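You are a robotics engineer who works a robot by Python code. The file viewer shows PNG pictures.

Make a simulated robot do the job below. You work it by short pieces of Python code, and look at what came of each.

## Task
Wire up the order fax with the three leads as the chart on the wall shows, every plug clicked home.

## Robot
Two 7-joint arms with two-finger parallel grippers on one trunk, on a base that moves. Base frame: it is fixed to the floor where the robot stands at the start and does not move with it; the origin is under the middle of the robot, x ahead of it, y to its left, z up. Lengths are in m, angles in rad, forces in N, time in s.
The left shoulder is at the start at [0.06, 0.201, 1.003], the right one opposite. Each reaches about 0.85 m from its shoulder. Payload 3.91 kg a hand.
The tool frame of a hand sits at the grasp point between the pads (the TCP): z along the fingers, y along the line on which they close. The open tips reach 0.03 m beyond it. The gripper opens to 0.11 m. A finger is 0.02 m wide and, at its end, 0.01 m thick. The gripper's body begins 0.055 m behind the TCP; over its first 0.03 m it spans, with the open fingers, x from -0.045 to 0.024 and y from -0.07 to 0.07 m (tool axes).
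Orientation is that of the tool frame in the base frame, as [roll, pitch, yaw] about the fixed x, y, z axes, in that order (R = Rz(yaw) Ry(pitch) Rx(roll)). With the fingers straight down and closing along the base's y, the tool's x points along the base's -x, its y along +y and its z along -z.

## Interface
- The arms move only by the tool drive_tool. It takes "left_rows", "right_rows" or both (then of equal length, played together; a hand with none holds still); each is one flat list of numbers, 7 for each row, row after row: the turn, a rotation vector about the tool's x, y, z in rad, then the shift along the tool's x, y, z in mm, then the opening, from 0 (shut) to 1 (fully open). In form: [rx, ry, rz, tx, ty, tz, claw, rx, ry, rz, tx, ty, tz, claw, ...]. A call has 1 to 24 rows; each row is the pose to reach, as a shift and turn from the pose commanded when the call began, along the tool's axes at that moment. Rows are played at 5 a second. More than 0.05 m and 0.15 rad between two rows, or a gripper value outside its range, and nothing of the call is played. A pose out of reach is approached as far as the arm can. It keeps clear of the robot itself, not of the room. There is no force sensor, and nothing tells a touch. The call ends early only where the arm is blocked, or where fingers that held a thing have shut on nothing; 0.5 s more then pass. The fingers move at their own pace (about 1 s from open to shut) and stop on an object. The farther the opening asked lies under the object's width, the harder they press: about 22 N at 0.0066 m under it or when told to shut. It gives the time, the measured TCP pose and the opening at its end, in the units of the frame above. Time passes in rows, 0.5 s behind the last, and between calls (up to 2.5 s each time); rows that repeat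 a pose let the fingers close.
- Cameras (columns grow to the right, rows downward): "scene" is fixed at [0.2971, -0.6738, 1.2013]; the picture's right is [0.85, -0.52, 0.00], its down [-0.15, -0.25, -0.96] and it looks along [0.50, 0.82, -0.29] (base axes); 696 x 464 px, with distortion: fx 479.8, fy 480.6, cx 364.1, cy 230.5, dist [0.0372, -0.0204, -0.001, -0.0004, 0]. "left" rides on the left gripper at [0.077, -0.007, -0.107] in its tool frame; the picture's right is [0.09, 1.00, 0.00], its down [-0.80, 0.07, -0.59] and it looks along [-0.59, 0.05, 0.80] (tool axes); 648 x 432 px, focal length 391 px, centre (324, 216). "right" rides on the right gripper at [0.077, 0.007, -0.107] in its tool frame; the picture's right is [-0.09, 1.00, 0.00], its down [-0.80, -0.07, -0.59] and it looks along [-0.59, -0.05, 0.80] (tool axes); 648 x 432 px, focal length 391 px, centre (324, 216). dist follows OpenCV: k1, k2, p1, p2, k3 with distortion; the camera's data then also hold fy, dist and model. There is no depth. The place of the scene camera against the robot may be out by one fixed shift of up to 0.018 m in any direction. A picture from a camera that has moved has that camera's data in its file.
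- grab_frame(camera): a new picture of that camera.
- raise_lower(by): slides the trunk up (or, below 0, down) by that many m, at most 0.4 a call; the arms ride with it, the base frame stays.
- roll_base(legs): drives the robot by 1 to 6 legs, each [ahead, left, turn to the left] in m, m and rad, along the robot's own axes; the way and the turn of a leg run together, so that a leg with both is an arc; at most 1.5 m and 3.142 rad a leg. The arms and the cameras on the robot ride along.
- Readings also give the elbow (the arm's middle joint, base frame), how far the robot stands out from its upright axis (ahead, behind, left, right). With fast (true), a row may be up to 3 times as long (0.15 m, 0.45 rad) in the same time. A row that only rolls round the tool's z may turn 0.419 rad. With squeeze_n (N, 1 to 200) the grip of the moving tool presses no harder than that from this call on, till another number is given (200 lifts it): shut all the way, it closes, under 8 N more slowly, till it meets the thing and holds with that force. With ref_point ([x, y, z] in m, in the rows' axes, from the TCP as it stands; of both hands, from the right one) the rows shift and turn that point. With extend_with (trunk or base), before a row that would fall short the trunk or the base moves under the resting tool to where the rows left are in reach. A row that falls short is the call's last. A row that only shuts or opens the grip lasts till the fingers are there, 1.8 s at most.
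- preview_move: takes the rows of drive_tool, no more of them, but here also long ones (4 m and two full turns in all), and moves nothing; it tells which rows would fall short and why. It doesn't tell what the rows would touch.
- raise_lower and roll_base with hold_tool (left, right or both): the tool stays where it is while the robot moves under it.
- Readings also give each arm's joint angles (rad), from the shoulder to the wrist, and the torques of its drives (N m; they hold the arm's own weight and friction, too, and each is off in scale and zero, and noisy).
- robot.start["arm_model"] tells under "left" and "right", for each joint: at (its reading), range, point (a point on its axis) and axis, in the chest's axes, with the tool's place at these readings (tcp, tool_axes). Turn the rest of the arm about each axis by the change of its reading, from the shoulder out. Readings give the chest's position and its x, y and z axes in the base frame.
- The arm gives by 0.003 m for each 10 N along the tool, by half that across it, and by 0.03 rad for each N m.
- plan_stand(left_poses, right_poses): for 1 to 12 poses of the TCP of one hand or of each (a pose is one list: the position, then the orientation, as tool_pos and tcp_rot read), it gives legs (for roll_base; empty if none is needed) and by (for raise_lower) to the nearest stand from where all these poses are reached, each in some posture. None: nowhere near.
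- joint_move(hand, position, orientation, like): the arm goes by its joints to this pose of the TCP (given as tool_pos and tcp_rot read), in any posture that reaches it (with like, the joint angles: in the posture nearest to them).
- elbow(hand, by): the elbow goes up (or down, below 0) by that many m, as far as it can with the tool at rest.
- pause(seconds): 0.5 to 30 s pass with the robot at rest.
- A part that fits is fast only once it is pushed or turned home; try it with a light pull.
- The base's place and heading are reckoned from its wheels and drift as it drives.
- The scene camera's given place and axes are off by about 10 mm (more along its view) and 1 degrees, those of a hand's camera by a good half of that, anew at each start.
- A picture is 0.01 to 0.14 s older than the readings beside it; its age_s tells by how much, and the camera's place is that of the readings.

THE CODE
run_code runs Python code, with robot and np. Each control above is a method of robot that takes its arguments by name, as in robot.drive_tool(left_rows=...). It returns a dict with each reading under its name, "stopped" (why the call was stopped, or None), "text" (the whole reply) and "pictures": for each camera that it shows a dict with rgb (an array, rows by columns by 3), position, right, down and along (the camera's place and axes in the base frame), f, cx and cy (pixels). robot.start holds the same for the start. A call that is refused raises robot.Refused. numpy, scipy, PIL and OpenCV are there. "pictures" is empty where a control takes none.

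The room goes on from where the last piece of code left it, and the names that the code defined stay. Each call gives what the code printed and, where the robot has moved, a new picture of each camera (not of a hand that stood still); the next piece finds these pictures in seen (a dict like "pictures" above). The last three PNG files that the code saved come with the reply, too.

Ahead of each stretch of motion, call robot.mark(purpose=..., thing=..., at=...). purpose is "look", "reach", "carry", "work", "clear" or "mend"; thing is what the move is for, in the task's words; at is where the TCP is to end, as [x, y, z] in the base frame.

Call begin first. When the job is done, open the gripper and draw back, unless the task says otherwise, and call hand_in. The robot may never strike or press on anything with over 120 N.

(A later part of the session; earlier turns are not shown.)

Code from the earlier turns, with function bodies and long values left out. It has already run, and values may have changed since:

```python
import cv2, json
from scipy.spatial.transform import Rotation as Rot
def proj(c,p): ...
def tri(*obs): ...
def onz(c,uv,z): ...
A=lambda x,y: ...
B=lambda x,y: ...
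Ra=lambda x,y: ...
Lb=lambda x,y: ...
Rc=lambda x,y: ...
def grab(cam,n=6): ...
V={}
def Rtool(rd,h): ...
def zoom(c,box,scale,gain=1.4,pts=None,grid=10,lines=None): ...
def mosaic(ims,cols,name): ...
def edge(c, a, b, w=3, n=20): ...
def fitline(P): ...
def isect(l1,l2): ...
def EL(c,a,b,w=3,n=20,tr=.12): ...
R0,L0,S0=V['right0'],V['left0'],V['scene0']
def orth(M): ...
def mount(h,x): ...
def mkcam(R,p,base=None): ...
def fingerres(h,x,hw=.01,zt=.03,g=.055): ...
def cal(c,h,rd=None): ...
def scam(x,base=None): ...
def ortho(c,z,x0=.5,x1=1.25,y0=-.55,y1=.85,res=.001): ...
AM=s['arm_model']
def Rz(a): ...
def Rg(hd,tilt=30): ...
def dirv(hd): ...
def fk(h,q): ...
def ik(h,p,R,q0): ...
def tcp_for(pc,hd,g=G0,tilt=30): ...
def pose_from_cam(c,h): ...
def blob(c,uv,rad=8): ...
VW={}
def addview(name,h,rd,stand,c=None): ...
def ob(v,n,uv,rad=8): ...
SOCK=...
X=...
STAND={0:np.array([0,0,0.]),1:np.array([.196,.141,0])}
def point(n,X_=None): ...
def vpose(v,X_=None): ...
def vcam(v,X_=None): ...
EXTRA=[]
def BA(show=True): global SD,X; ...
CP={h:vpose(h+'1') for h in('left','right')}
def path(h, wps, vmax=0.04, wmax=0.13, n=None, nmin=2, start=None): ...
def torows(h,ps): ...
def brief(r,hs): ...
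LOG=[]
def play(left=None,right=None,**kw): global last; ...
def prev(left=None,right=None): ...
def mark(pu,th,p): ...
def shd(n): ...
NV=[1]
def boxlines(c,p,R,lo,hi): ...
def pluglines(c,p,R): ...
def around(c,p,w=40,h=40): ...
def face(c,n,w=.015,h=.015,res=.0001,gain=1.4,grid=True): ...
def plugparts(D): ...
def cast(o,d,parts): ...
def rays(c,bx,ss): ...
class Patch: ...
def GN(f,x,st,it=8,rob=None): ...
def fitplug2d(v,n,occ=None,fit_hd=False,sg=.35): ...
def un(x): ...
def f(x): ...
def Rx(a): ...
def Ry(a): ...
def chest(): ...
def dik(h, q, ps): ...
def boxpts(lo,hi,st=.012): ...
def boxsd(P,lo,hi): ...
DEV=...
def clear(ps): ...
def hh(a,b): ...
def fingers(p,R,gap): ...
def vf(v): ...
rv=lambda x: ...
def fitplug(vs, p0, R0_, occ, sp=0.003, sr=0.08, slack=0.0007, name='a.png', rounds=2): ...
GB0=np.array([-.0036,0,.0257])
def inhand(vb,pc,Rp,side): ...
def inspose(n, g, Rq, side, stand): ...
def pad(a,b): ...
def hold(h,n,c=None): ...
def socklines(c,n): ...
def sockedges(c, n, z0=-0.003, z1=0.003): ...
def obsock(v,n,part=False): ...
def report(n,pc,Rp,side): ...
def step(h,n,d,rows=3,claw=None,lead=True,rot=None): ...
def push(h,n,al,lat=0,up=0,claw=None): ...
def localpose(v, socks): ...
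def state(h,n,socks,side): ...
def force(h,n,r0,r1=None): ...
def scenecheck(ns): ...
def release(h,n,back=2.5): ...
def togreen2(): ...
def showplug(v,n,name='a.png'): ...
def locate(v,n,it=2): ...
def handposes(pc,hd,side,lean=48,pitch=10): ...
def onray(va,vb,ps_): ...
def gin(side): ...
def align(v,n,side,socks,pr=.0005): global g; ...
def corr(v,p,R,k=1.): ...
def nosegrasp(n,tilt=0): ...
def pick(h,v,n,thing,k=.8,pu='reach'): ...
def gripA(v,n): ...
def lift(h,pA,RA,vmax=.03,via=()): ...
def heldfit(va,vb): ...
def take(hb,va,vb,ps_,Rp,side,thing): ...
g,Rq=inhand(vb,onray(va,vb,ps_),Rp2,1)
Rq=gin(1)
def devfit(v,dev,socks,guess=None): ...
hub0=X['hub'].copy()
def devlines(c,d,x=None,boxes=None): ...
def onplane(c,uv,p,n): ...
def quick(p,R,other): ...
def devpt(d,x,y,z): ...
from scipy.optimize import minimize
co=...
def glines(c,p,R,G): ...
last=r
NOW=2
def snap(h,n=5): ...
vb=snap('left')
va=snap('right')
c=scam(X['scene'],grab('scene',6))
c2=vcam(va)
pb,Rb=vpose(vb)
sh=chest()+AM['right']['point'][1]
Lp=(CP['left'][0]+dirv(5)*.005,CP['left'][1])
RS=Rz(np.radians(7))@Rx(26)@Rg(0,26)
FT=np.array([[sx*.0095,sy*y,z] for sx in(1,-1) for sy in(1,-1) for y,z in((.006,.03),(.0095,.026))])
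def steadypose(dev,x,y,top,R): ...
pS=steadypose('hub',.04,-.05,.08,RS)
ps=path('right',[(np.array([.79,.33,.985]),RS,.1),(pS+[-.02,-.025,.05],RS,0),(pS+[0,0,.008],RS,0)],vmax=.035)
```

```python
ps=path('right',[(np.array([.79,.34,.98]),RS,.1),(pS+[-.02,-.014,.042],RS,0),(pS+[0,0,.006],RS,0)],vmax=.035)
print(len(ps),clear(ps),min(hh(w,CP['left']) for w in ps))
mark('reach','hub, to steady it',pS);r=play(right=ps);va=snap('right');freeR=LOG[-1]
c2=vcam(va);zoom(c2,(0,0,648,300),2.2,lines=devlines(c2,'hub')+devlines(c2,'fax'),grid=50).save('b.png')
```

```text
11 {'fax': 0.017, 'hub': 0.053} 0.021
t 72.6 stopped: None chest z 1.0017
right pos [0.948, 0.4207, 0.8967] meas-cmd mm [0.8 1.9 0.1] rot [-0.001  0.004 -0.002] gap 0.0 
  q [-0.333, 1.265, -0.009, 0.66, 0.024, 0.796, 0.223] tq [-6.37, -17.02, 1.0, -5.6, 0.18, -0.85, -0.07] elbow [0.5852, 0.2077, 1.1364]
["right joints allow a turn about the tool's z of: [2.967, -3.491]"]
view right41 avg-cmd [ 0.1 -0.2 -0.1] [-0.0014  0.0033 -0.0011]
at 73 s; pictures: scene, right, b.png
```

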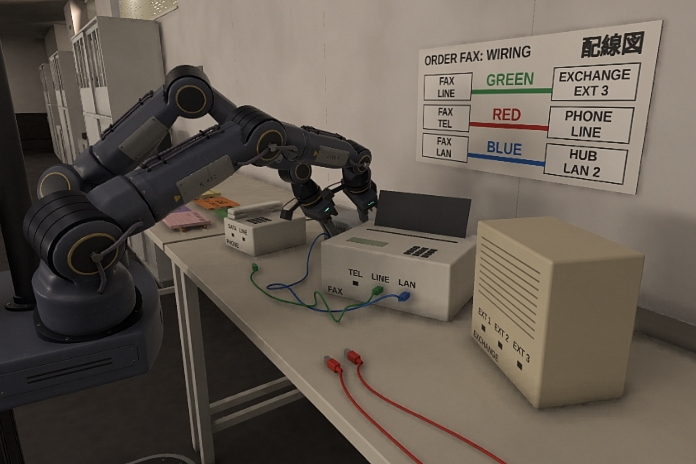

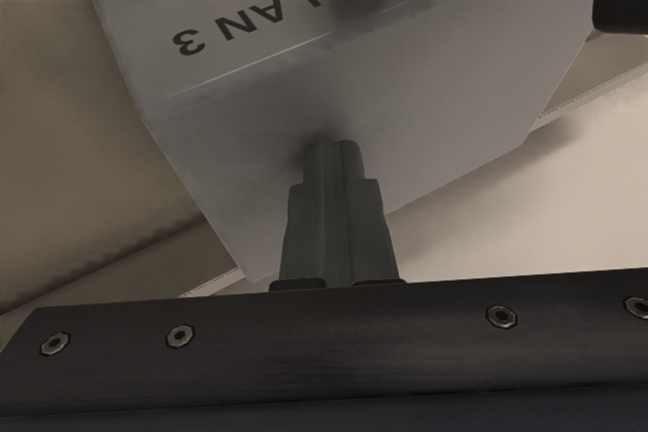

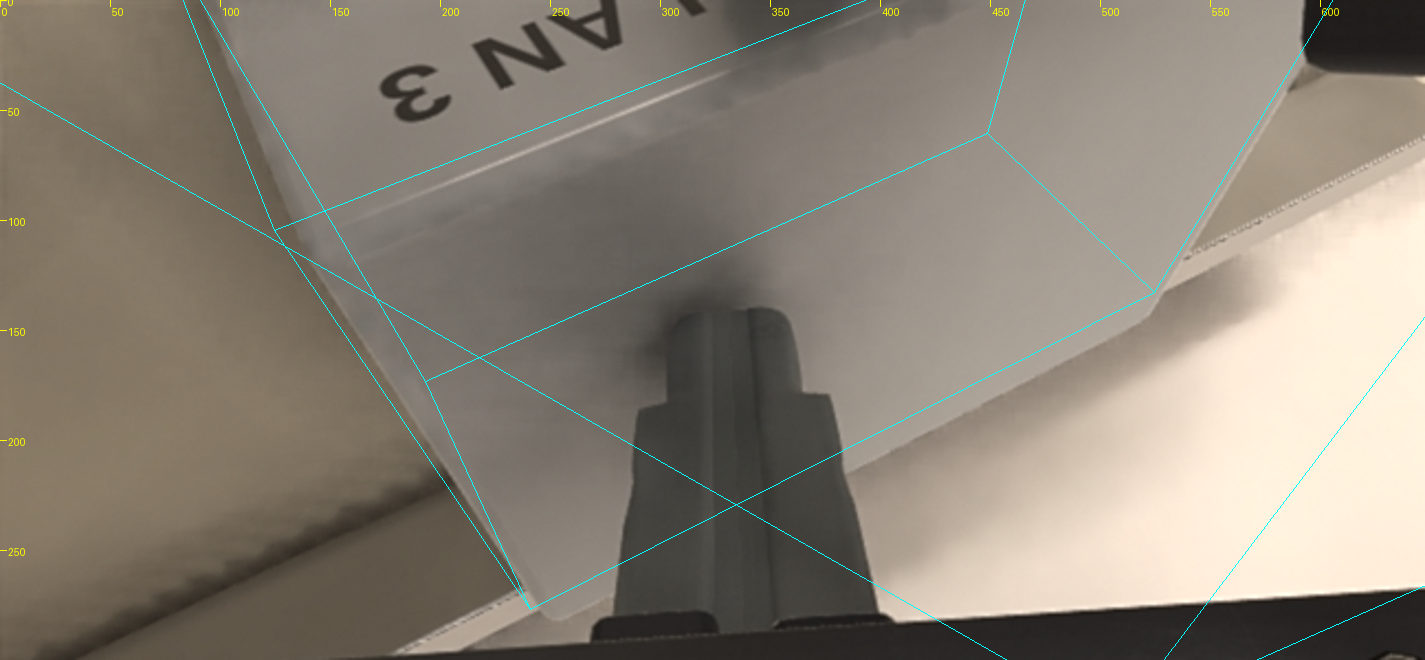

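```python
freeL=LOG[-1];p,R=CP['right'];mark('work','hub, holding it down',p-[0,0,.007])
r=play(right=[(p-[0,0,z],R,0.) for z in(.0035,.0075)]);force('right','LAN2',freeR);force('left','LAN2',freeL)
```

```text
t 73.1 stopped: None chest z 1.0019
right pos [0.9477, 0.4205, 0.8965] meas-cmd mm [0.5 1.7 7.4] rot [ 0.003 -0.006 -0.003] gap 0.0 
  q [-0.33, 1.262, -0.007, 0.672, 0.026, 0.778, 0.218] tq [-3.82, -10.81, -0.08, -1.86, -0.27, -0.13, -0.08] elbow [0.5882, 0.206, 1.1321]
["right joints allow a turn about the tool's z of: [2.967, -3.491]"]
force (along,left,up) N [ 1.8  0.6 -9.7]
force (along,left,up) N [-2.1  0.1  1.5]
at 73 s; pictures: scene
```

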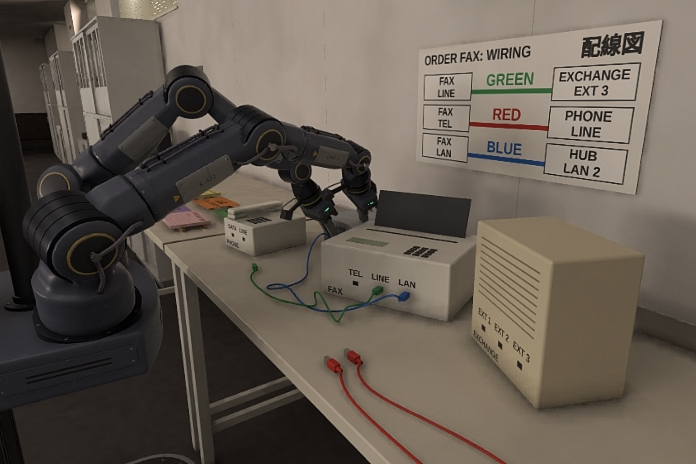

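```python
freeL=LOG[-1];mark('work','plug of the blue lead into HUB LAN 2',inspose('LAN2',g,Rq,1,-.0135)[0])
p,R=CP['right'];pl,Rl=CP['left'];d=dirv(shd('LAN2'))
r=play(right=[(p-[0,0,.004],R,0.)]*3,left=[(pl+d*a/1000,Rl,0.) for a in(2,5.5,9)]);force('right','LAN2',freeR);force('left','LAN2',freeL)
def state2(h,n,socks,side,guess):
    v=snap(h);devfit(v,SOCK[n][0],socks,guess);pb,Rb=vpose(v);report(n,pb+Rb@g,Rb@Rq,side)
    c=vcam(v);bx=around(c,pb+Rb@g+(Rb@Rq)[:,0]*.005,45,50)
    mosaic([zoom(c,bx,8,2.2),zoom(c,bx,8,2.2,lines=socklines(c,n)+pluglines(c,pb+Rb@g,Rb@Rq))],2,'b.png');return v
vb=state2('left','LAN2',['LAN1','LAN3'],1,[(454,204),(179,180)])
```

```text
t 74.2 stopped: None chest z 1.0023
left pos [0.8786, 0.4749, 0.8437] meas-cmd mm [-4.2  2.4  1.1] rot [0.    0.011 0.   ] gap 0.013 
  q [-0.625, 1.093, -0.806, 1.391, 0.473, 0.424, -0.059] tq [-5.92, -15.93, -3.15, -8.99, 0.14, -2.35, 0.08] elbow [0.5305, 0.4361, 1.2067]
right pos [0.9505, 0.4214, 0.896] meas-cmd mm [ 3.3  2.6 10.9] rot [ 0.011 -0.019 -0.005] gap 0.0 
  q [-0.325, 1.267, -0.003, 0.668, 0.028, 0.764, 0.213] tq [-3.61, -6.11, -0.55, 0.9, -0.47, 1.69, -0.05] elbow [0.586, 0.2041, 1.1354]
["left joints allow a turn about the tool's z of: [4.014, -3.491]", "right joints allow a turn about the tool's z of: [0.524, -3.491]"]
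force (along,left,up) N [ -4.2  -0.3 -14. ]
force (along,left,up) N [11.3 -1.3 -2.3]
view left42 avg-cmd [-4.9 -0.4  0.9] [0.0006 0.0115 0.0003]
hub shift [3.8 0.8] turn -0.44 dz -0.52
hub shift [-0.1  0. ] turn -0.04 dz -0.52
tip vs socket (along,left,up) mm [ 9.06  0.29 -0.14] rot deg [0.09 0.66 0.78]
at 74 s; pictures: scene, left, b.png
```

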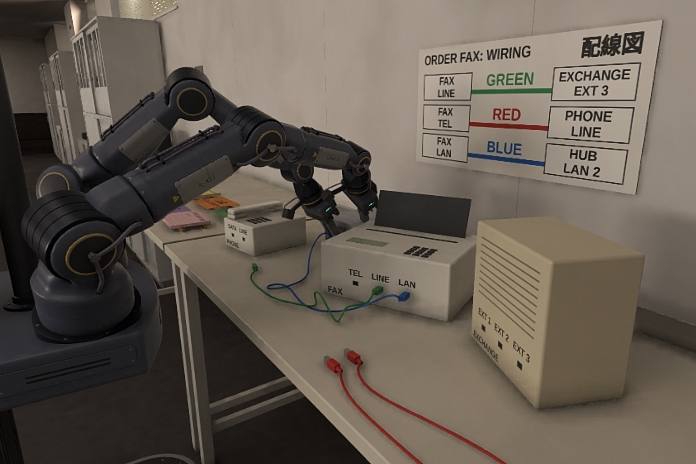

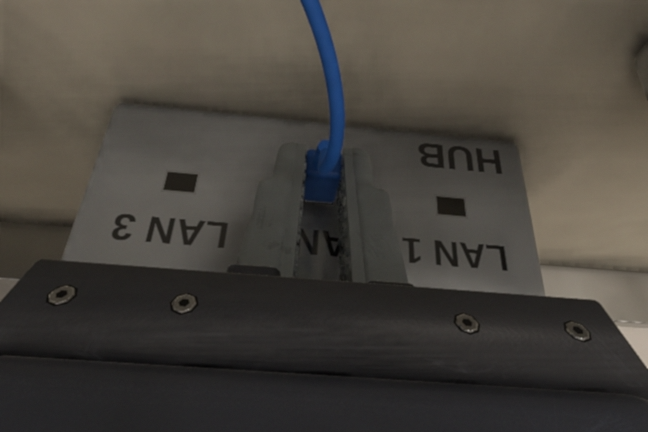

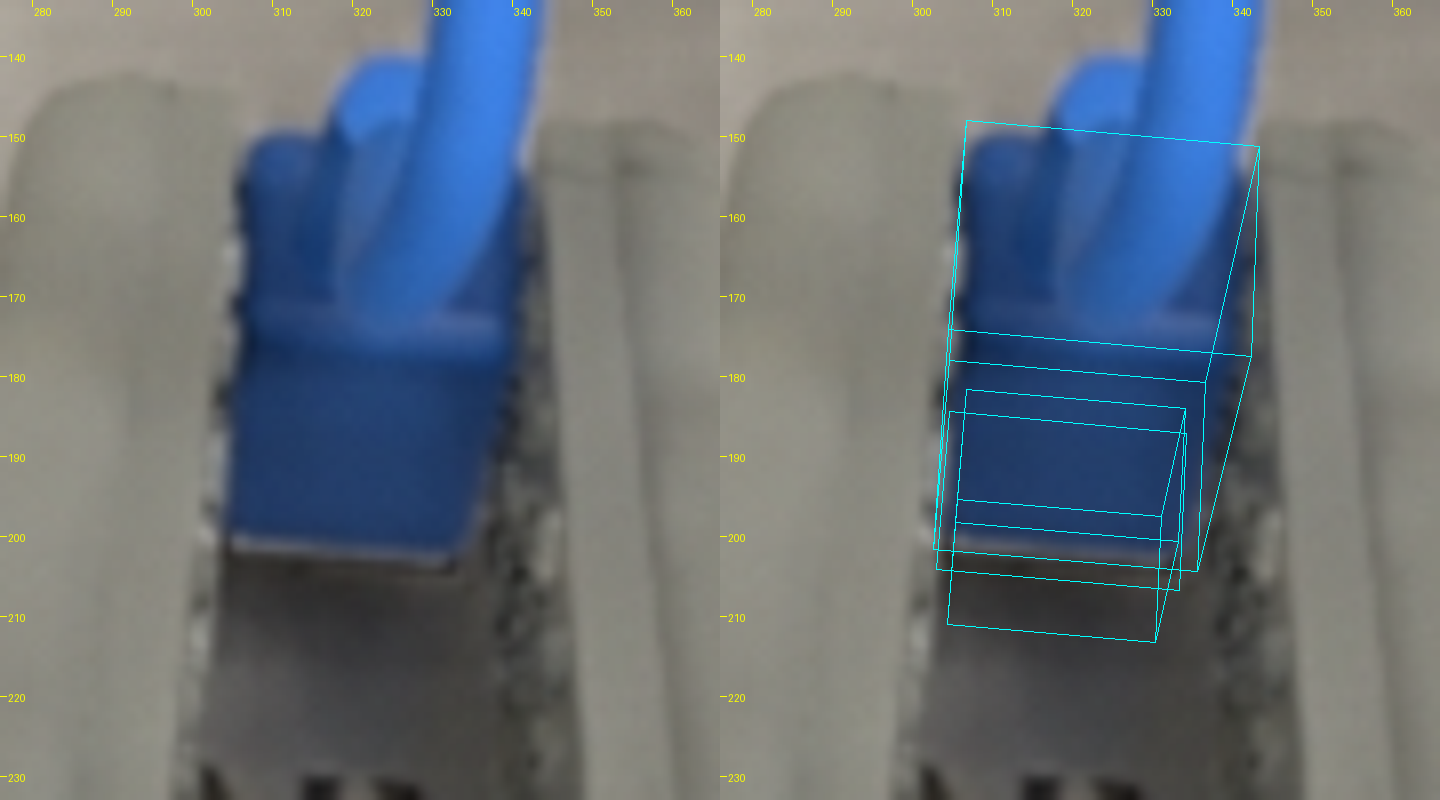

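```python
p,R=CP['right'];pl,Rl=CP['left']
r=play(right=[(p-[0,0,.003]-d*.003,R,0.)]*2,left=[(pl+d*a/1000,Rl,0.) for a in(2,4.5)]);force('right','LAN2',freeR);force('left','LAN2',freeL)
vb=state2('left','LAN2',['LAN1','LAN3'],1,[(454,204),(179,180)])
```

```text
t 74.9 stopped: None chest z 1.0024
left pos [0.8817, 0.4751, 0.844] meas-cmd mm [-5.6  2.3  1.4] rot [0.    0.011 0.   ] gap 0.013 
  q [-0.616, 1.1, -0.805, 1.372, 0.471, 0.433, -0.058] tq [-6.51, -15.84, -3.58, -9.16, 0.05, -2.3, 0.12] elbow [0.5346, 0.4372, 1.2086]
right pos [0.9503, 0.4214, 0.8959] meas-cmd mm [ 6.1  2.8 13.8] rot [ 0.011 -0.027 -0.007] gap 0.0 
  q [-0.325, 1.26, -0.002, 0.686, 0.028, 0.744, 0.211] tq [-3.16, -2.79, -0.79, 3.46, -0.5, 2.69, 0.0] elbow [0.592, 0.205, 1.1375]
["left joints allow a turn about the tool's z of: [4.014, -3.491]", "right joints allow a turn about the tool's z of: [0.349, -3.491]"]
force (along,left,up) N [ -6.7  -0.  -18.1]
force (along,left,up) N [10.4 -1.  -1.1]
view left43 avg-cmd [-5.7  0.1  1.5] [ 0.0013  0.0113 -0.0007]
hub shift [-0.3  0.7] turn -0.1 dz 0.22
hub shift [-0.  0.] turn -0.04 dz 0.21
tip vs socket (along,left,up) mm [13.06  0.15  0.55] rot deg [0.13 0.64 0.86]
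at 75 s; pictures: scene, left, b.png
```

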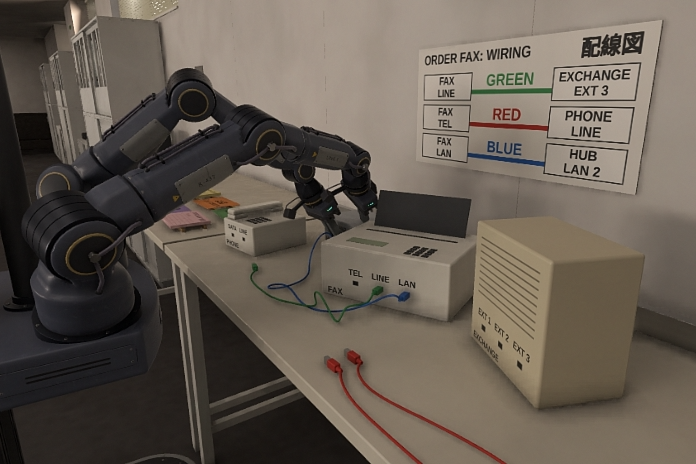

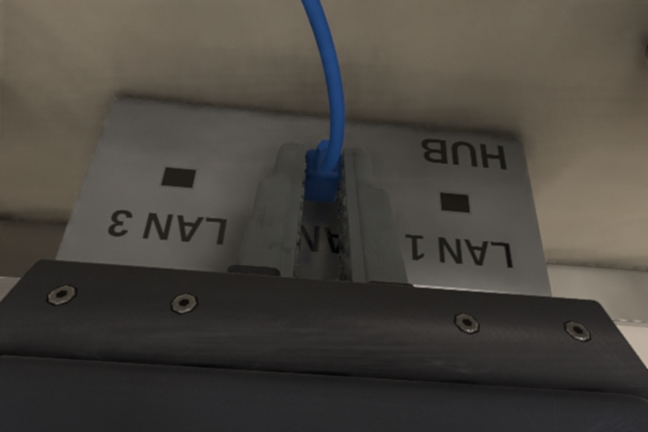

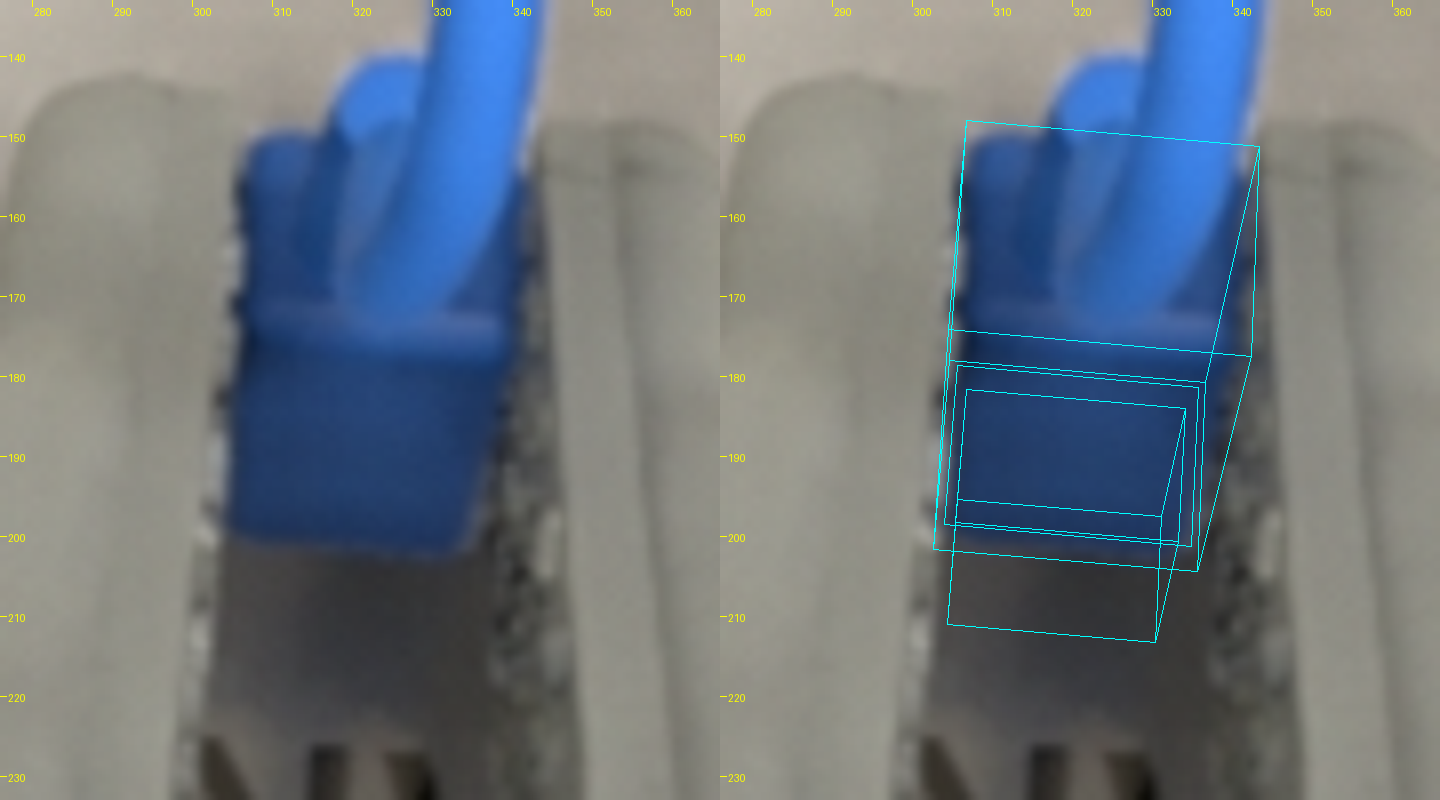

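```python
p,R=CP['right'];pl,Rl=CP['left']
r=play(right=[(p+d*a/1000,R,0.) for a in(2.5,5)],left=[(pl+d*a/1000,Rl,0.) for a in(-4.5,-9)]);force('right','LAN2',freeR);force('left','LAN2',freeL)
vb=state2('left','LAN2',['LAN1','LAN3'],1,[(454,204),(179,180)]);print('hub total',X['hub']-hub0)
c=scenecheck(['green1','red1','red2']);zoom(c,(230,225,420,335),7,1.6).save('a.png')
```

```text
t 75.7 stopped: None chest z 1.0025
left pos [0.881, 0.4751, 0.8434] meas-cmd mm [2.7 3.  0.8] rot [ 0.001 -0.005 -0.   ] gap 0.013 
  q [-0.623, 1.089, -0.801, 1.401, 0.475, 0.393, -0.063] tq [-8.13, -15.55, -1.53, -3.29, -0.08, 0.74, 0.13] elbow [0.5302, 0.4344, 1.2103]
right pos [0.9509, 0.4214, 0.896] meas-cmd mm [ 1.7  2.4 13.9] rot [ 0.011 -0.008 -0.005] gap 0.0 
  q [-0.325, 1.269, -0.002, 0.658, 0.03, 0.78, 0.215] tq [-1.33, -5.12, -1.69, 0.2, -0.98, 0.39, -0.13] elbow [0.5872, 0.2046, 1.1308]
["left joints allow a turn about the tool's z of: [4.014, -3.491]", "right joints allow a turn about the tool's z of: [2.967, -3.491]"]
force (along,left,up) N [  4.3   0.2 -18. ]
force (along,left,up) N [-7.9 -0.8  3.1]
view left44 avg-cmd [1.9 0.4 0.4] [ 0.0026 -0.0067 -0.001 ]
hub shift [ 0.4 -0.3] turn 0.02 dz -0.22
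hub shift [-0.  0.] turn -0.04 dz -0.24
tip vs socket (along,left,up) mm [11.7   0.12  0.22] rot deg [ 0.12 -0.4   0.86]
hub total [ 0.0123  0.0017 -0.0157]
green1 [-0.2 -1.3] 0.1 0.48
red1 [-0.3 -0.4] 0.5 0.6
red2 [-0.2 -0.3] 0.1 0.59
at 76 s; pictures: scene, b.png, a.png
```

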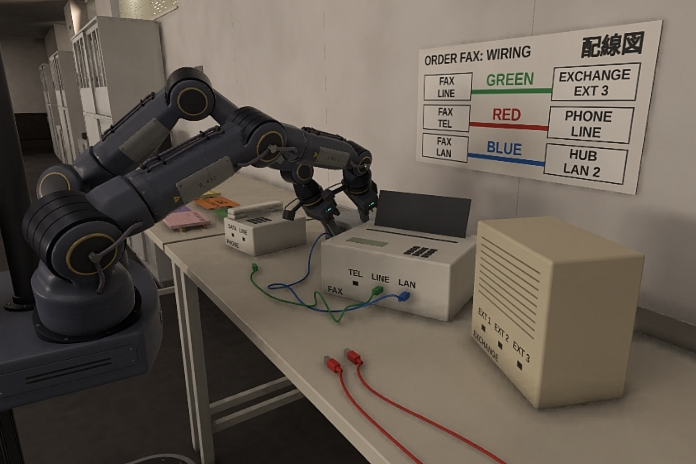

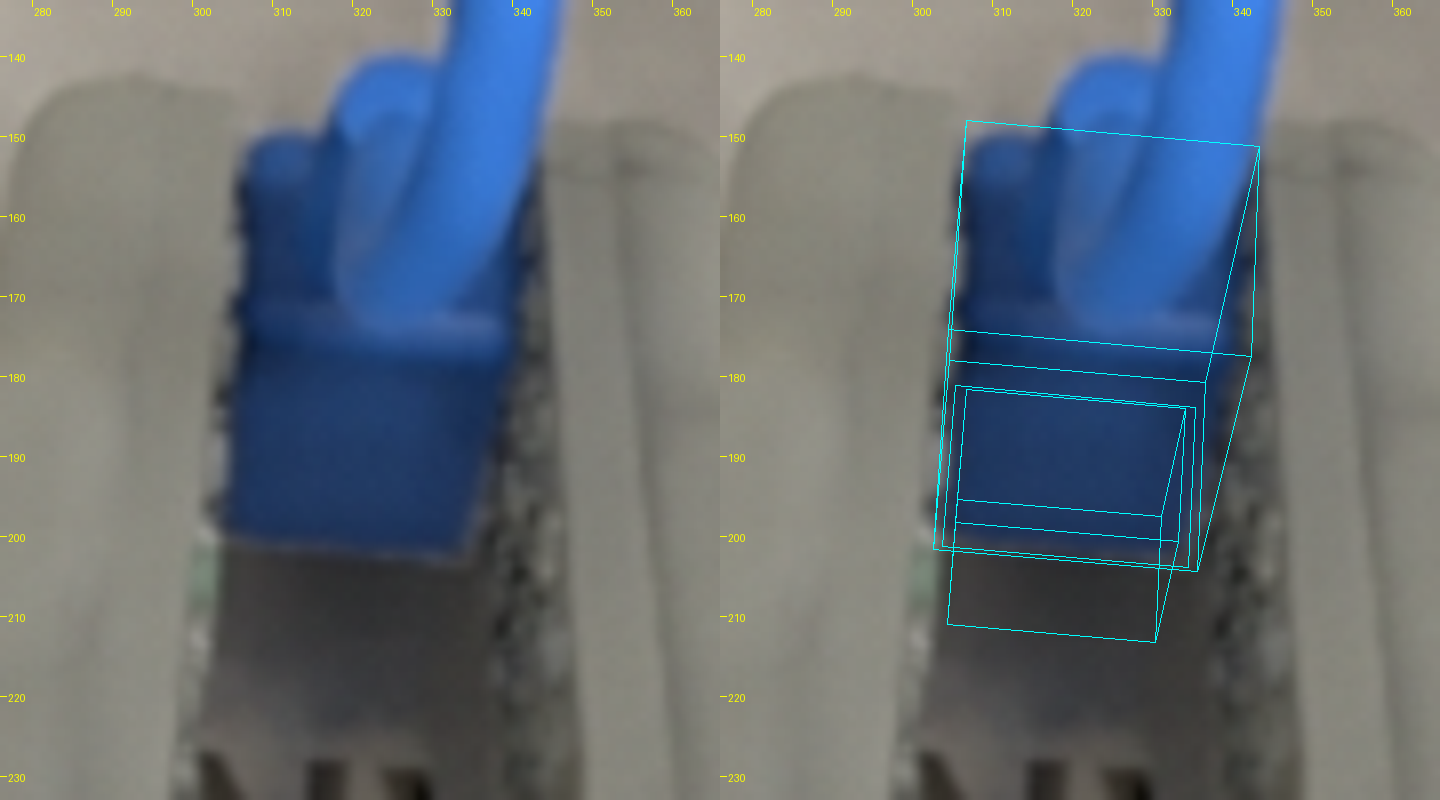

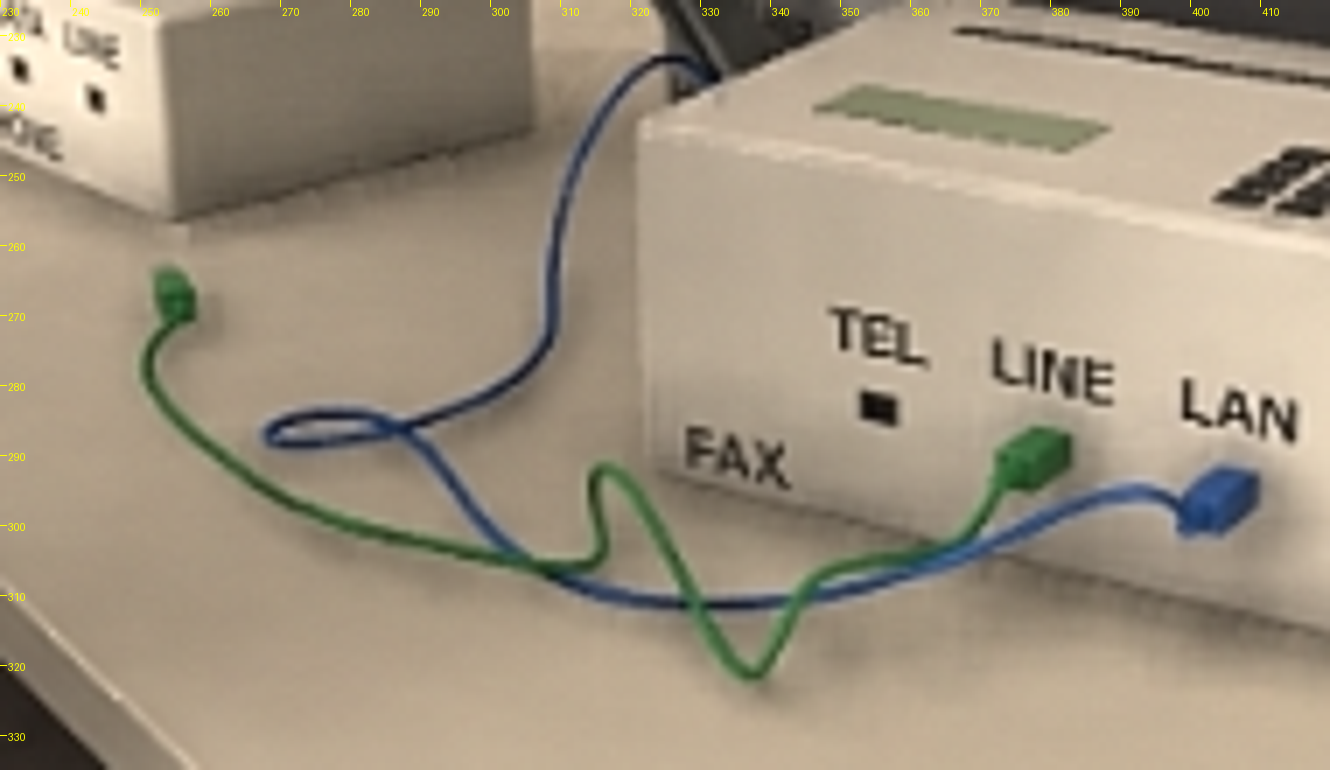

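```python
DEV['hub']=[((0,-.1,0),(.13,.1,.086))]
pG,RG=nosegrasp('green1');pA,RA,pB,RB=handposes((.66,.19,.91),15,-1)
def plan():
    p,R=CP['right'];pl,Rl=CP['left']
    a=path('right',[(p+[-.003,-.002,.028],R,0),(pS+[-.03,-.02,.05],R,0.),(np.array([.79,.31,.985]),R,.2),(pB-RB[:,2]*.06,RB,.3)],vmax=.042)
    b=path('left',[(pl-Rl[:,2]*.05,Rl,.26),(np.array([.73,.455,.905]),Rg(40,15),.26),(pG+[.012,-.003,.05],Rg(76,2),.26),(pG+[0,0,.018],RG,.26)],vmax=.03)
    return pad(a,b)
a,b=plan();print(len(a),clear(a),clear(b),[hh(x,y) for x,y in zip(a,b)]);prev(left=b,right=a)
```

```text
15 {'fax': 0.017, 'hub': 0.051} {'fax': 0.097, 'ph': 0.037, 'hub': 0.061} [0.015, 0.026, 0.026, 0.024, 0.04, 0.055, 0.062, 0.082, 0.1, 0.128, 0.166, 0.202, 0.225, 0.235, 0.24]
every row is in reach
at 76 s; pictures: scene
```

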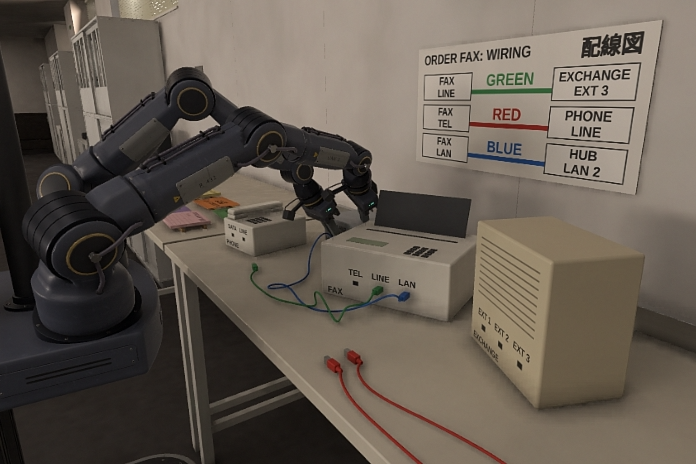

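```python
p,R=CP['left'];mark('clear','plug of the blue lead and hub',p-R[:,2]*.06);r=release('left','LAN2',3.5)
p,R=CP['right'];pl,Rl=CP['left']
a=path('right',[(p+[-.003,-.002,.028],R,0),(pS+[-.03,-.02,.05],R,0.),(np.array([.79,.31,.985]),R,.2),(pB-RB[:,2]*.06,RB,.3)],vmax=.042)
b=path('left',[(pl-Rl[:,2]*.06,Rl,.26),(np.array([.73,.46,.92]),Rg(40,15),.26),(pG+[.012,-.003,.055],Rg(76,2),.26),(pG+[0,0,.018],RG,.26)],vmax=.03)
a,b=pad(a,b);print(clear(b),min(hh(x,y) for x,y in zip(a,b)))
mark('reach','second plug of the green lead',pG);r=play(left=b,right=a);va=snap('left');vb=snap('right');locate(va,'green1',3);showplug(va,'green1')
c=vcam(vb);zoom(c,around(c,point('LAN2'),60,45),9,1.6).save('b.png')
```

```text
t 77.5 stopped: None chest z 1.0023
left pos [0.8826, 0.4754, 0.8433] meas-cmd mm [0.8 3.1 0.7] rot [ 0.001 -0.004 -0.   ] gap 0.0291 
  q [-0.618, 1.094, -0.801, 1.389, 0.473, 0.401, -0.061] tq [-6.25, -15.03, -2.22, -5.84, -0.02, -0.46, 0.05] elbow [0.5313, 0.4389, 1.2096]
["left joints allow a turn about the tool's z of: [4.014, -3.491]"]
{'fax': 0.096, 'ph': 0.037, 'hub': 0.059} 0.017
t 81.8 stopped: None chest z 1.0025
left pos [0.6498, 0.4714, 0.8312] meas-cmd mm [0.7 4.7 1.4] rot [ 0.001 -0.003 -0.   ] gap 0.0291 
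  q [-1.025, 1.068, -1.154, 1.927, 0.826, 0.85, 0.962] tq [-4.43, -10.84, -3.32, -3.63, 0.0, 0.04, 0.11] elbow [0.4399, 0.3646, 1.242]
right pos [0.6389, 0.1378, 0.9696] meas-cmd mm [ 1.1  3.9 -1.4] rot [-0.003 -0.002 -0.004] gap 0.0339 
  q [0.436, 0.192, 0.175, 1.976, 0.503, 0.92, -0.611] tq [-2.95, -8.69, 2.08, -4.39, 0.64, 0.06, 0.02] elbow [0.3422, 0.0081, 1.3032]
["left joints allow a turn about the tool's z of: [5.411, -2.269]", "right joints allow a turn about the tool's z of: [3.665, -2.443]"]
view left45 avg-cmd [0.4 1.8 1.2] [ 0.0008 -0.0026 -0.0003]
view right46 avg-cmd [-0.2  1.7 -1.5] [-0.0026 -0.0031 -0.0033]
green1 moved [-1.4  1.7  0. ] hd 82.4 rms 0.41
at 82 s; pictures: scene, right, left, a.png, b.png
```

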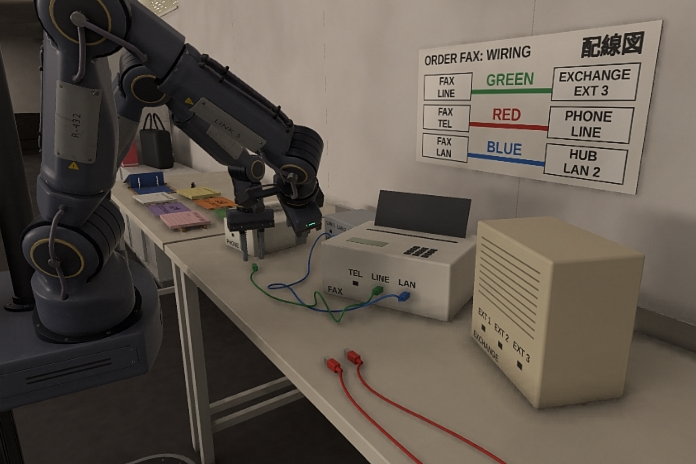

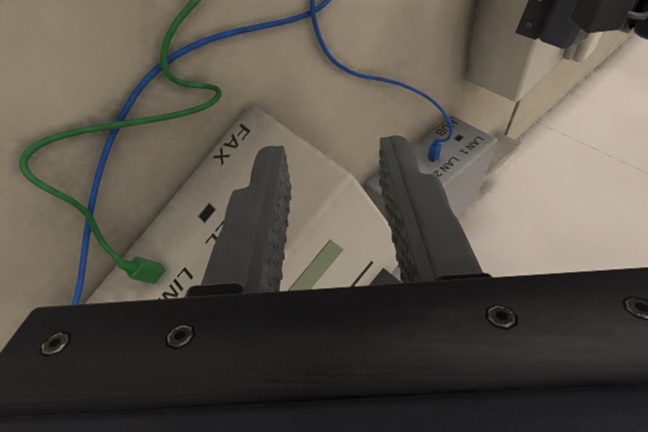

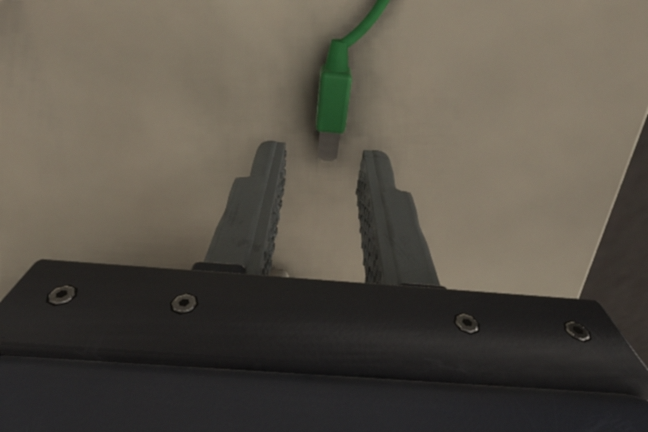

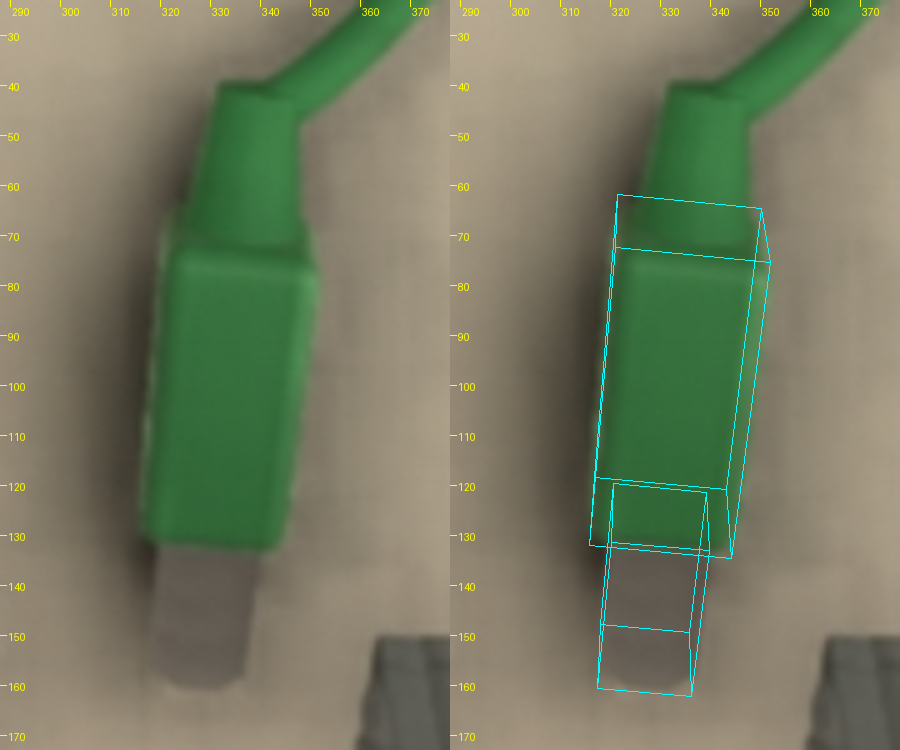

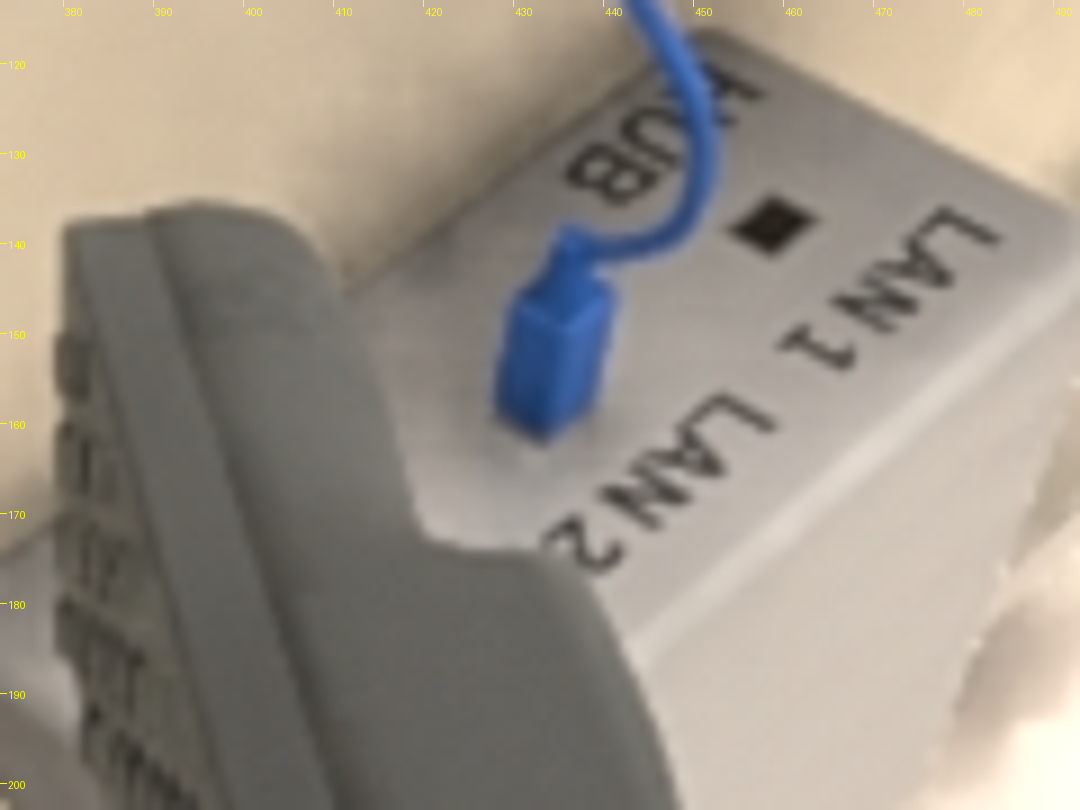

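```python
r=pick('left',va,'green1','second plug of the green lead',.8)
ob(vb,'TEL',(207,212.5),16);EXTRA[:]=[lambda Y:(Y['st2']-[-.0005,-.004,0])/[.002,.002,.004]];BA(['st2','fax','ex'])
va=snap('left');gripA(va,'green1')
```

```text
t 83.4 stopped: None chest z 1.0025
left pos [0.6477, 0.4703, 0.8127] meas-cmd mm [0.4 3.3 1.9] rot [ 0.001 -0.001 -0.005] gap 0.0073 
  q [-0.991, 1.091, -1.108, 1.937, 0.86, 0.799, 0.939] tq [-4.29, -11.11, -3.43, -3.17, 0.0, 0.04, 0.11] elbow [0.4511, 0.3651, 1.2353]
["left joints allow a turn about the tool's z of: [5.411, -2.269]"]
fax [0.7993 0.091  0.5178] [0.0003 0.0003 0.0023]
ex [ 0.8398 -0.2024 -0.3174] [0.0007 0.0006 0.0049]
st2 [-0.001  -0.0038 -0.0008] [0.001  0.0014 0.0026]
chi2 41.177611696571745 85
view left47 avg-cmd [ 0.7 -1.9  1. ] [ 0.0009 -0.0019 -0.0072]
green1 moved [ 0.5 -3.3  0. ] hd 82.3 rms 0.41
plug in A [22.5  0.2 25.9]
at 83 s; pictures: scene, left, a.png
```

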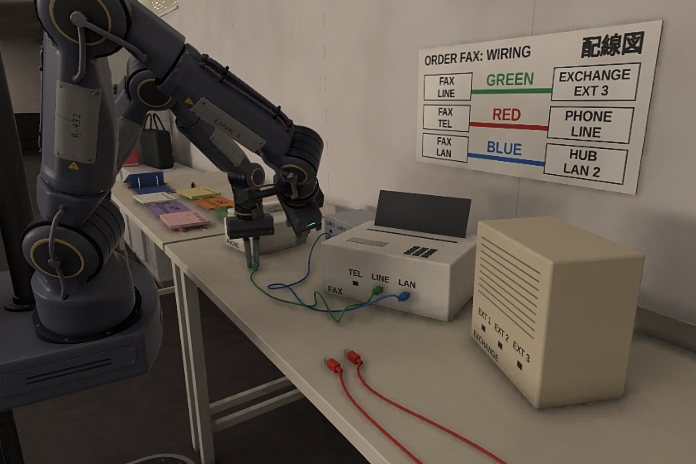

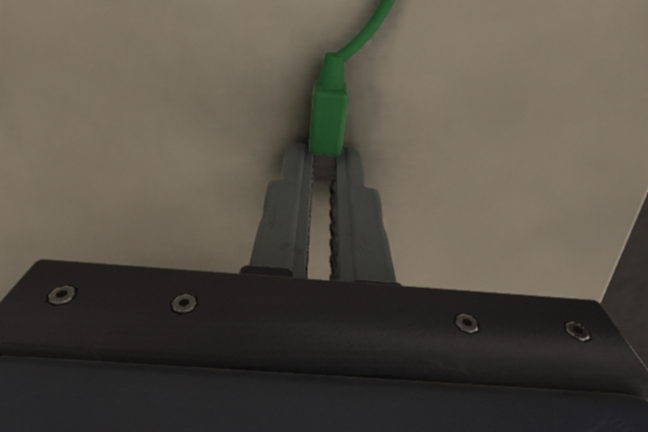

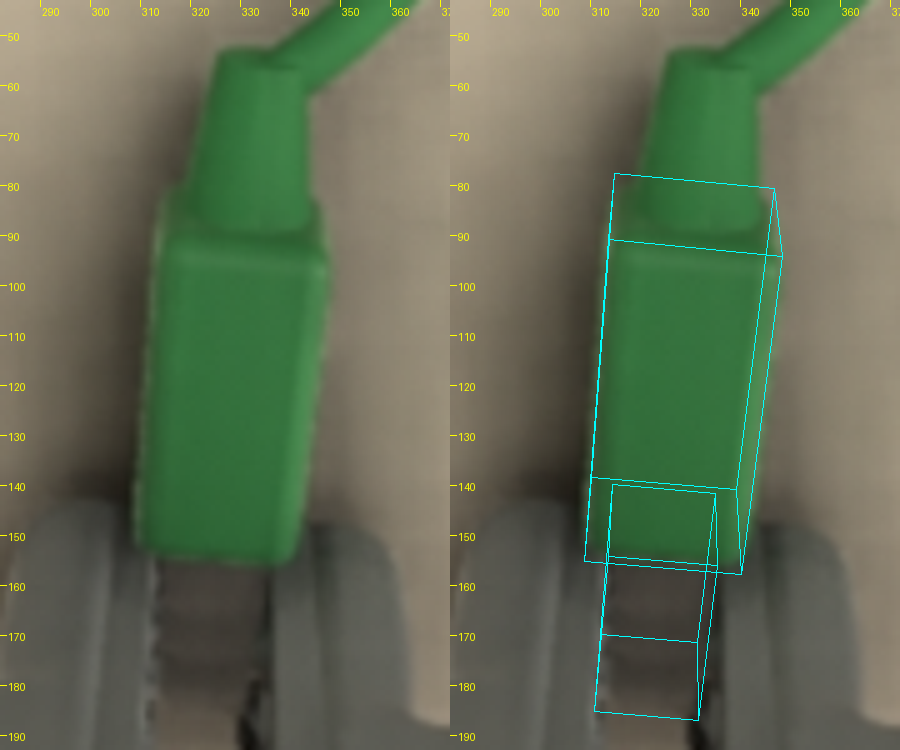

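```python
CP['left']=(CP['left'][0]+[0,-.001,.0005],CP['left'][1])
a=lift('left',pA,RA);b=path('right',[(pB-RB[:,2]*.035,RB,.3)],n=5);b=hold('right',len(a)-5)+b
print(len(a),clear(a),clear(b),[hh(x,y) for x,y in zip(a,b)]);assert min(hh(x,y) for x,y in zip(a,b))>.02
mark('carry','second plug of the green lead',pA)
r=play(left=a,right=b);va=snap('left');vb=snap('right')
if not r['stopped']: ps_,Rp=heldfit(va,vb)
```

```text
18 {'table': 0.088, 'fax': 0.07, 'ph': 0.032} {} [0.244, 0.241, 0.237, 0.232, 0.233, 0.234, 0.232, 0.227, 0.222, 0.215, 0.206, 0.196, 0.183, 0.164, 0.135, 0.105, 0.082, 0.07]
t 88.1 stopped: None chest z 1.0021
left pos [0.6807, 0.22, 0.9233] meas-cmd mm [0.1 4.5 0.3] rot [ 0.004 -0.003  0.   ] gap 0.0073 
  q [-0.799, 0.82, -0.487, 1.74, 1.3, 0.759, -0.218] tq [-4.48, -13.01, -0.01, -5.33, 0.47, 0.45, 0.11] elbow [0.4564, 0.4586, 1.2803]
right pos [0.6443, 0.1528, 0.952] meas-cmd mm [ 1.   2.4 -1. ] rot [-0.003 -0.    -0.004] gap 0.0339 
  q [0.419, 0.239, 0.187, 1.998, 0.518, 0.845, -0.62] tq [-3.03, -9.23, 2.12, -4.32, 0.61, 0.12, -0.02] elbow [0.3567, 0.0012, 1.3004]
["left joints allow a turn about the tool's z of: [4.538, -3.142]", "right joints allow a turn about the tool's z of: [3.84, -3.84]"]
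view left48 avg-cmd [-0.1 -0.3  0.4] [ 0.004  -0.0033 -0.0001]
view right49 avg-cmd [-0.9 -1.7 -1.1] [-0.0028 -0.0018 -0.004 ]
fit dp [ 1.28  1.08 -0.75] drot deg [-1.3 -0.9  0.2] slack [-1.28 -0.93  1.48 -0.22] sd [0.12 0.21 0.14] [0.2 0.2 0.1] rms 0.63
at 88 s; pictures: scene, right, left, a.png
```

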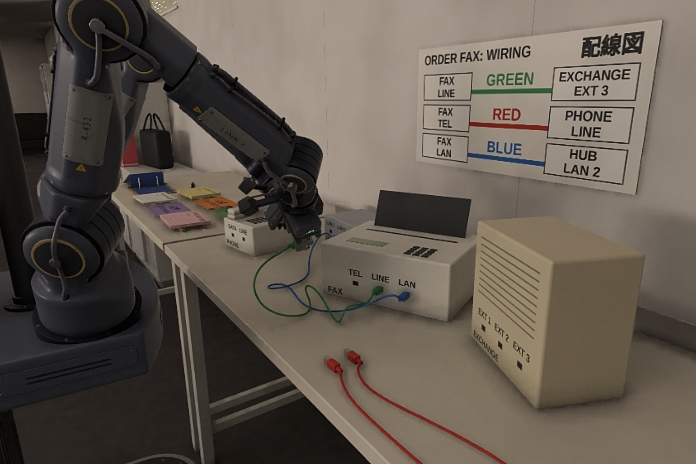

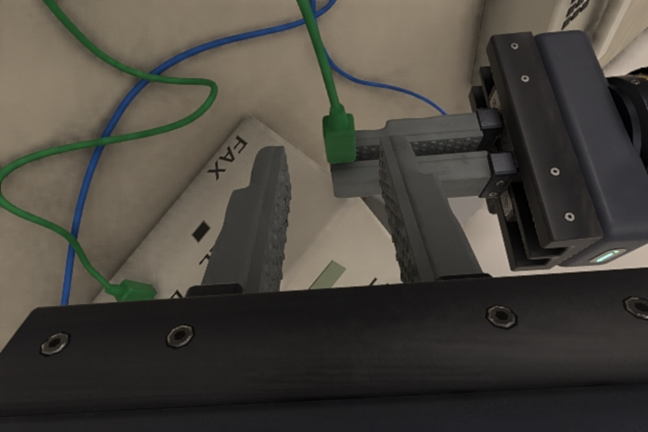

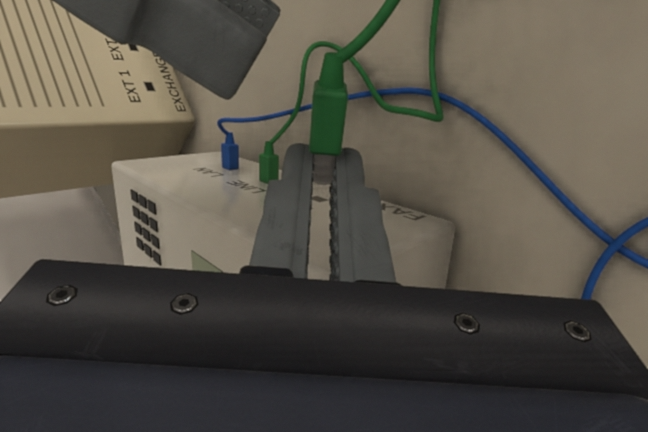

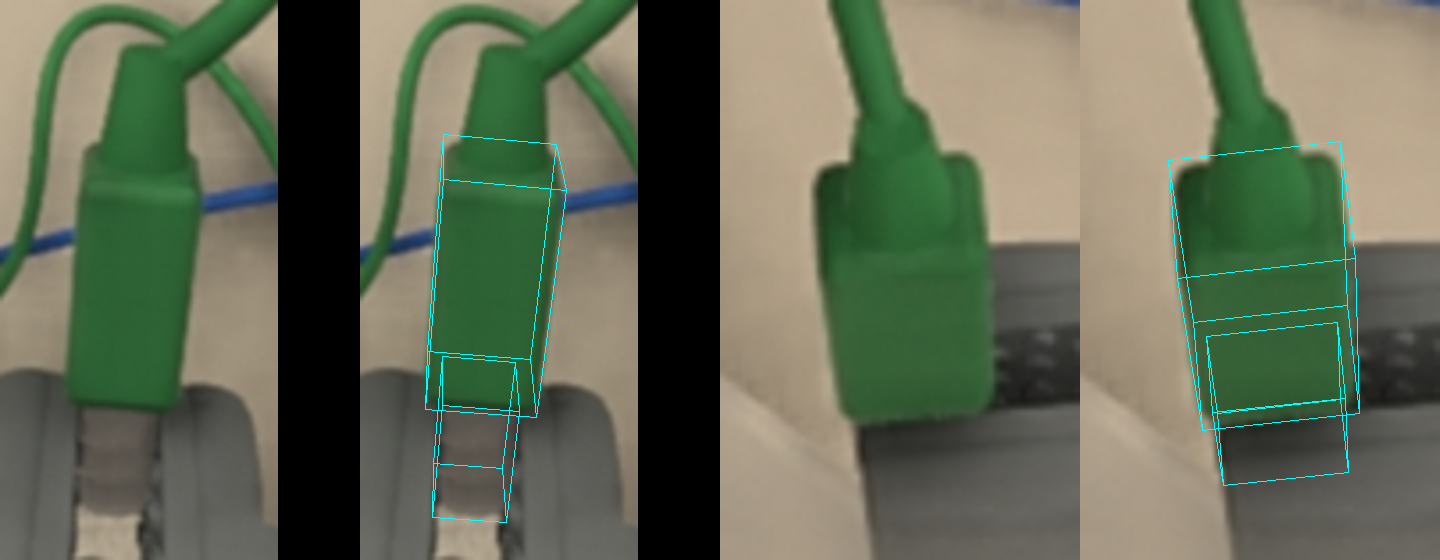

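```python
ob(va,'EXT1',(149.5,86.5),11);ob(vb,'TEL',(201,230.5),16)
Rp=Rp@Rx(.8)
def take(hb,va,vb,ps_,Rp,side,thing):
    pc=onray(va,vb,ps_);RB=Rp@Rx(-side*90)@Rg(0,30);p,R=corr(vb,pc-RB@(GB0-[0,0,.0006]),RB,1.)
    pa,Ra_=vpose(va);print('in A',Rp.T@(pa-pc)*1000)
    ps=path(hb,[(p,R,.24)],vmax=.02);ps.append((p,R,0.));mark('reach',thing,p);play(**{hb:ps});return pc
pc=take('right',va,vb,ps_,Rp,-1,'second plug of the green lead');va=snap('left');vb=snap('right')
ps_,Rp2=fitplug([va,vb],pc,Rp,vf(va)+vf(vb),sp=.0003,sr=.005)
g,Rq=inhand(vb,onray(va,vb,ps_),Rp2,-1);Rq=gin(-1);BA(['ex','st2'])
```

```text
tri gap [0.0002, 0.0002]
in A [23.8176 -0.323  24.4003]
t 90.1 stopped: None chest z 1.0021
right pos [0.6524, 0.1769, 0.9297] meas-cmd mm [0.2 0.8 0.4] rot [ 0.004  0.002 -0.002] gap 0.0127 
  q [0.389, 0.325, 0.213, 2.014, 0.545, 0.74, -0.649] tq [-3.55, -9.9, 2.37, -3.88, 0.58, 0.15, 0.0] elbow [0.383, -0.0045, 1.2885]
["right joints allow a turn about the tool's z of: [3.84, -3.84]"]
view left50 avg-cmd [ 0.  -0.2  0.5] [ 0.004  -0.0031  0.0001]
view right51 avg-cmd [-1.4 -2.7  0.2] [ 0.0036  0.0015 -0.0009]
fit dp [ 0.35  0.01 -0.24] drot deg [ 0.1 -0.1  0.5] slack [-0.43 -0.65  0.5  -0.46] sd [0.14 0.17 0.17] [0.2 0.2 0.2] rms 0.77
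tri gap [0.0002, 0.0002]
in hand [-3.181   0.1143 26.2946] [-0.1035 -0.121   0.4408]
ex [ 0.8394 -0.2025 -0.3165] [0.0007 0.0006 0.0049]
st2 [-0.0005 -0.0046  0.0007] [0.0008 0.0012 0.0022]
chi2 43.39094606407832 89
at 90 s; pictures: scene, right, a.png
```

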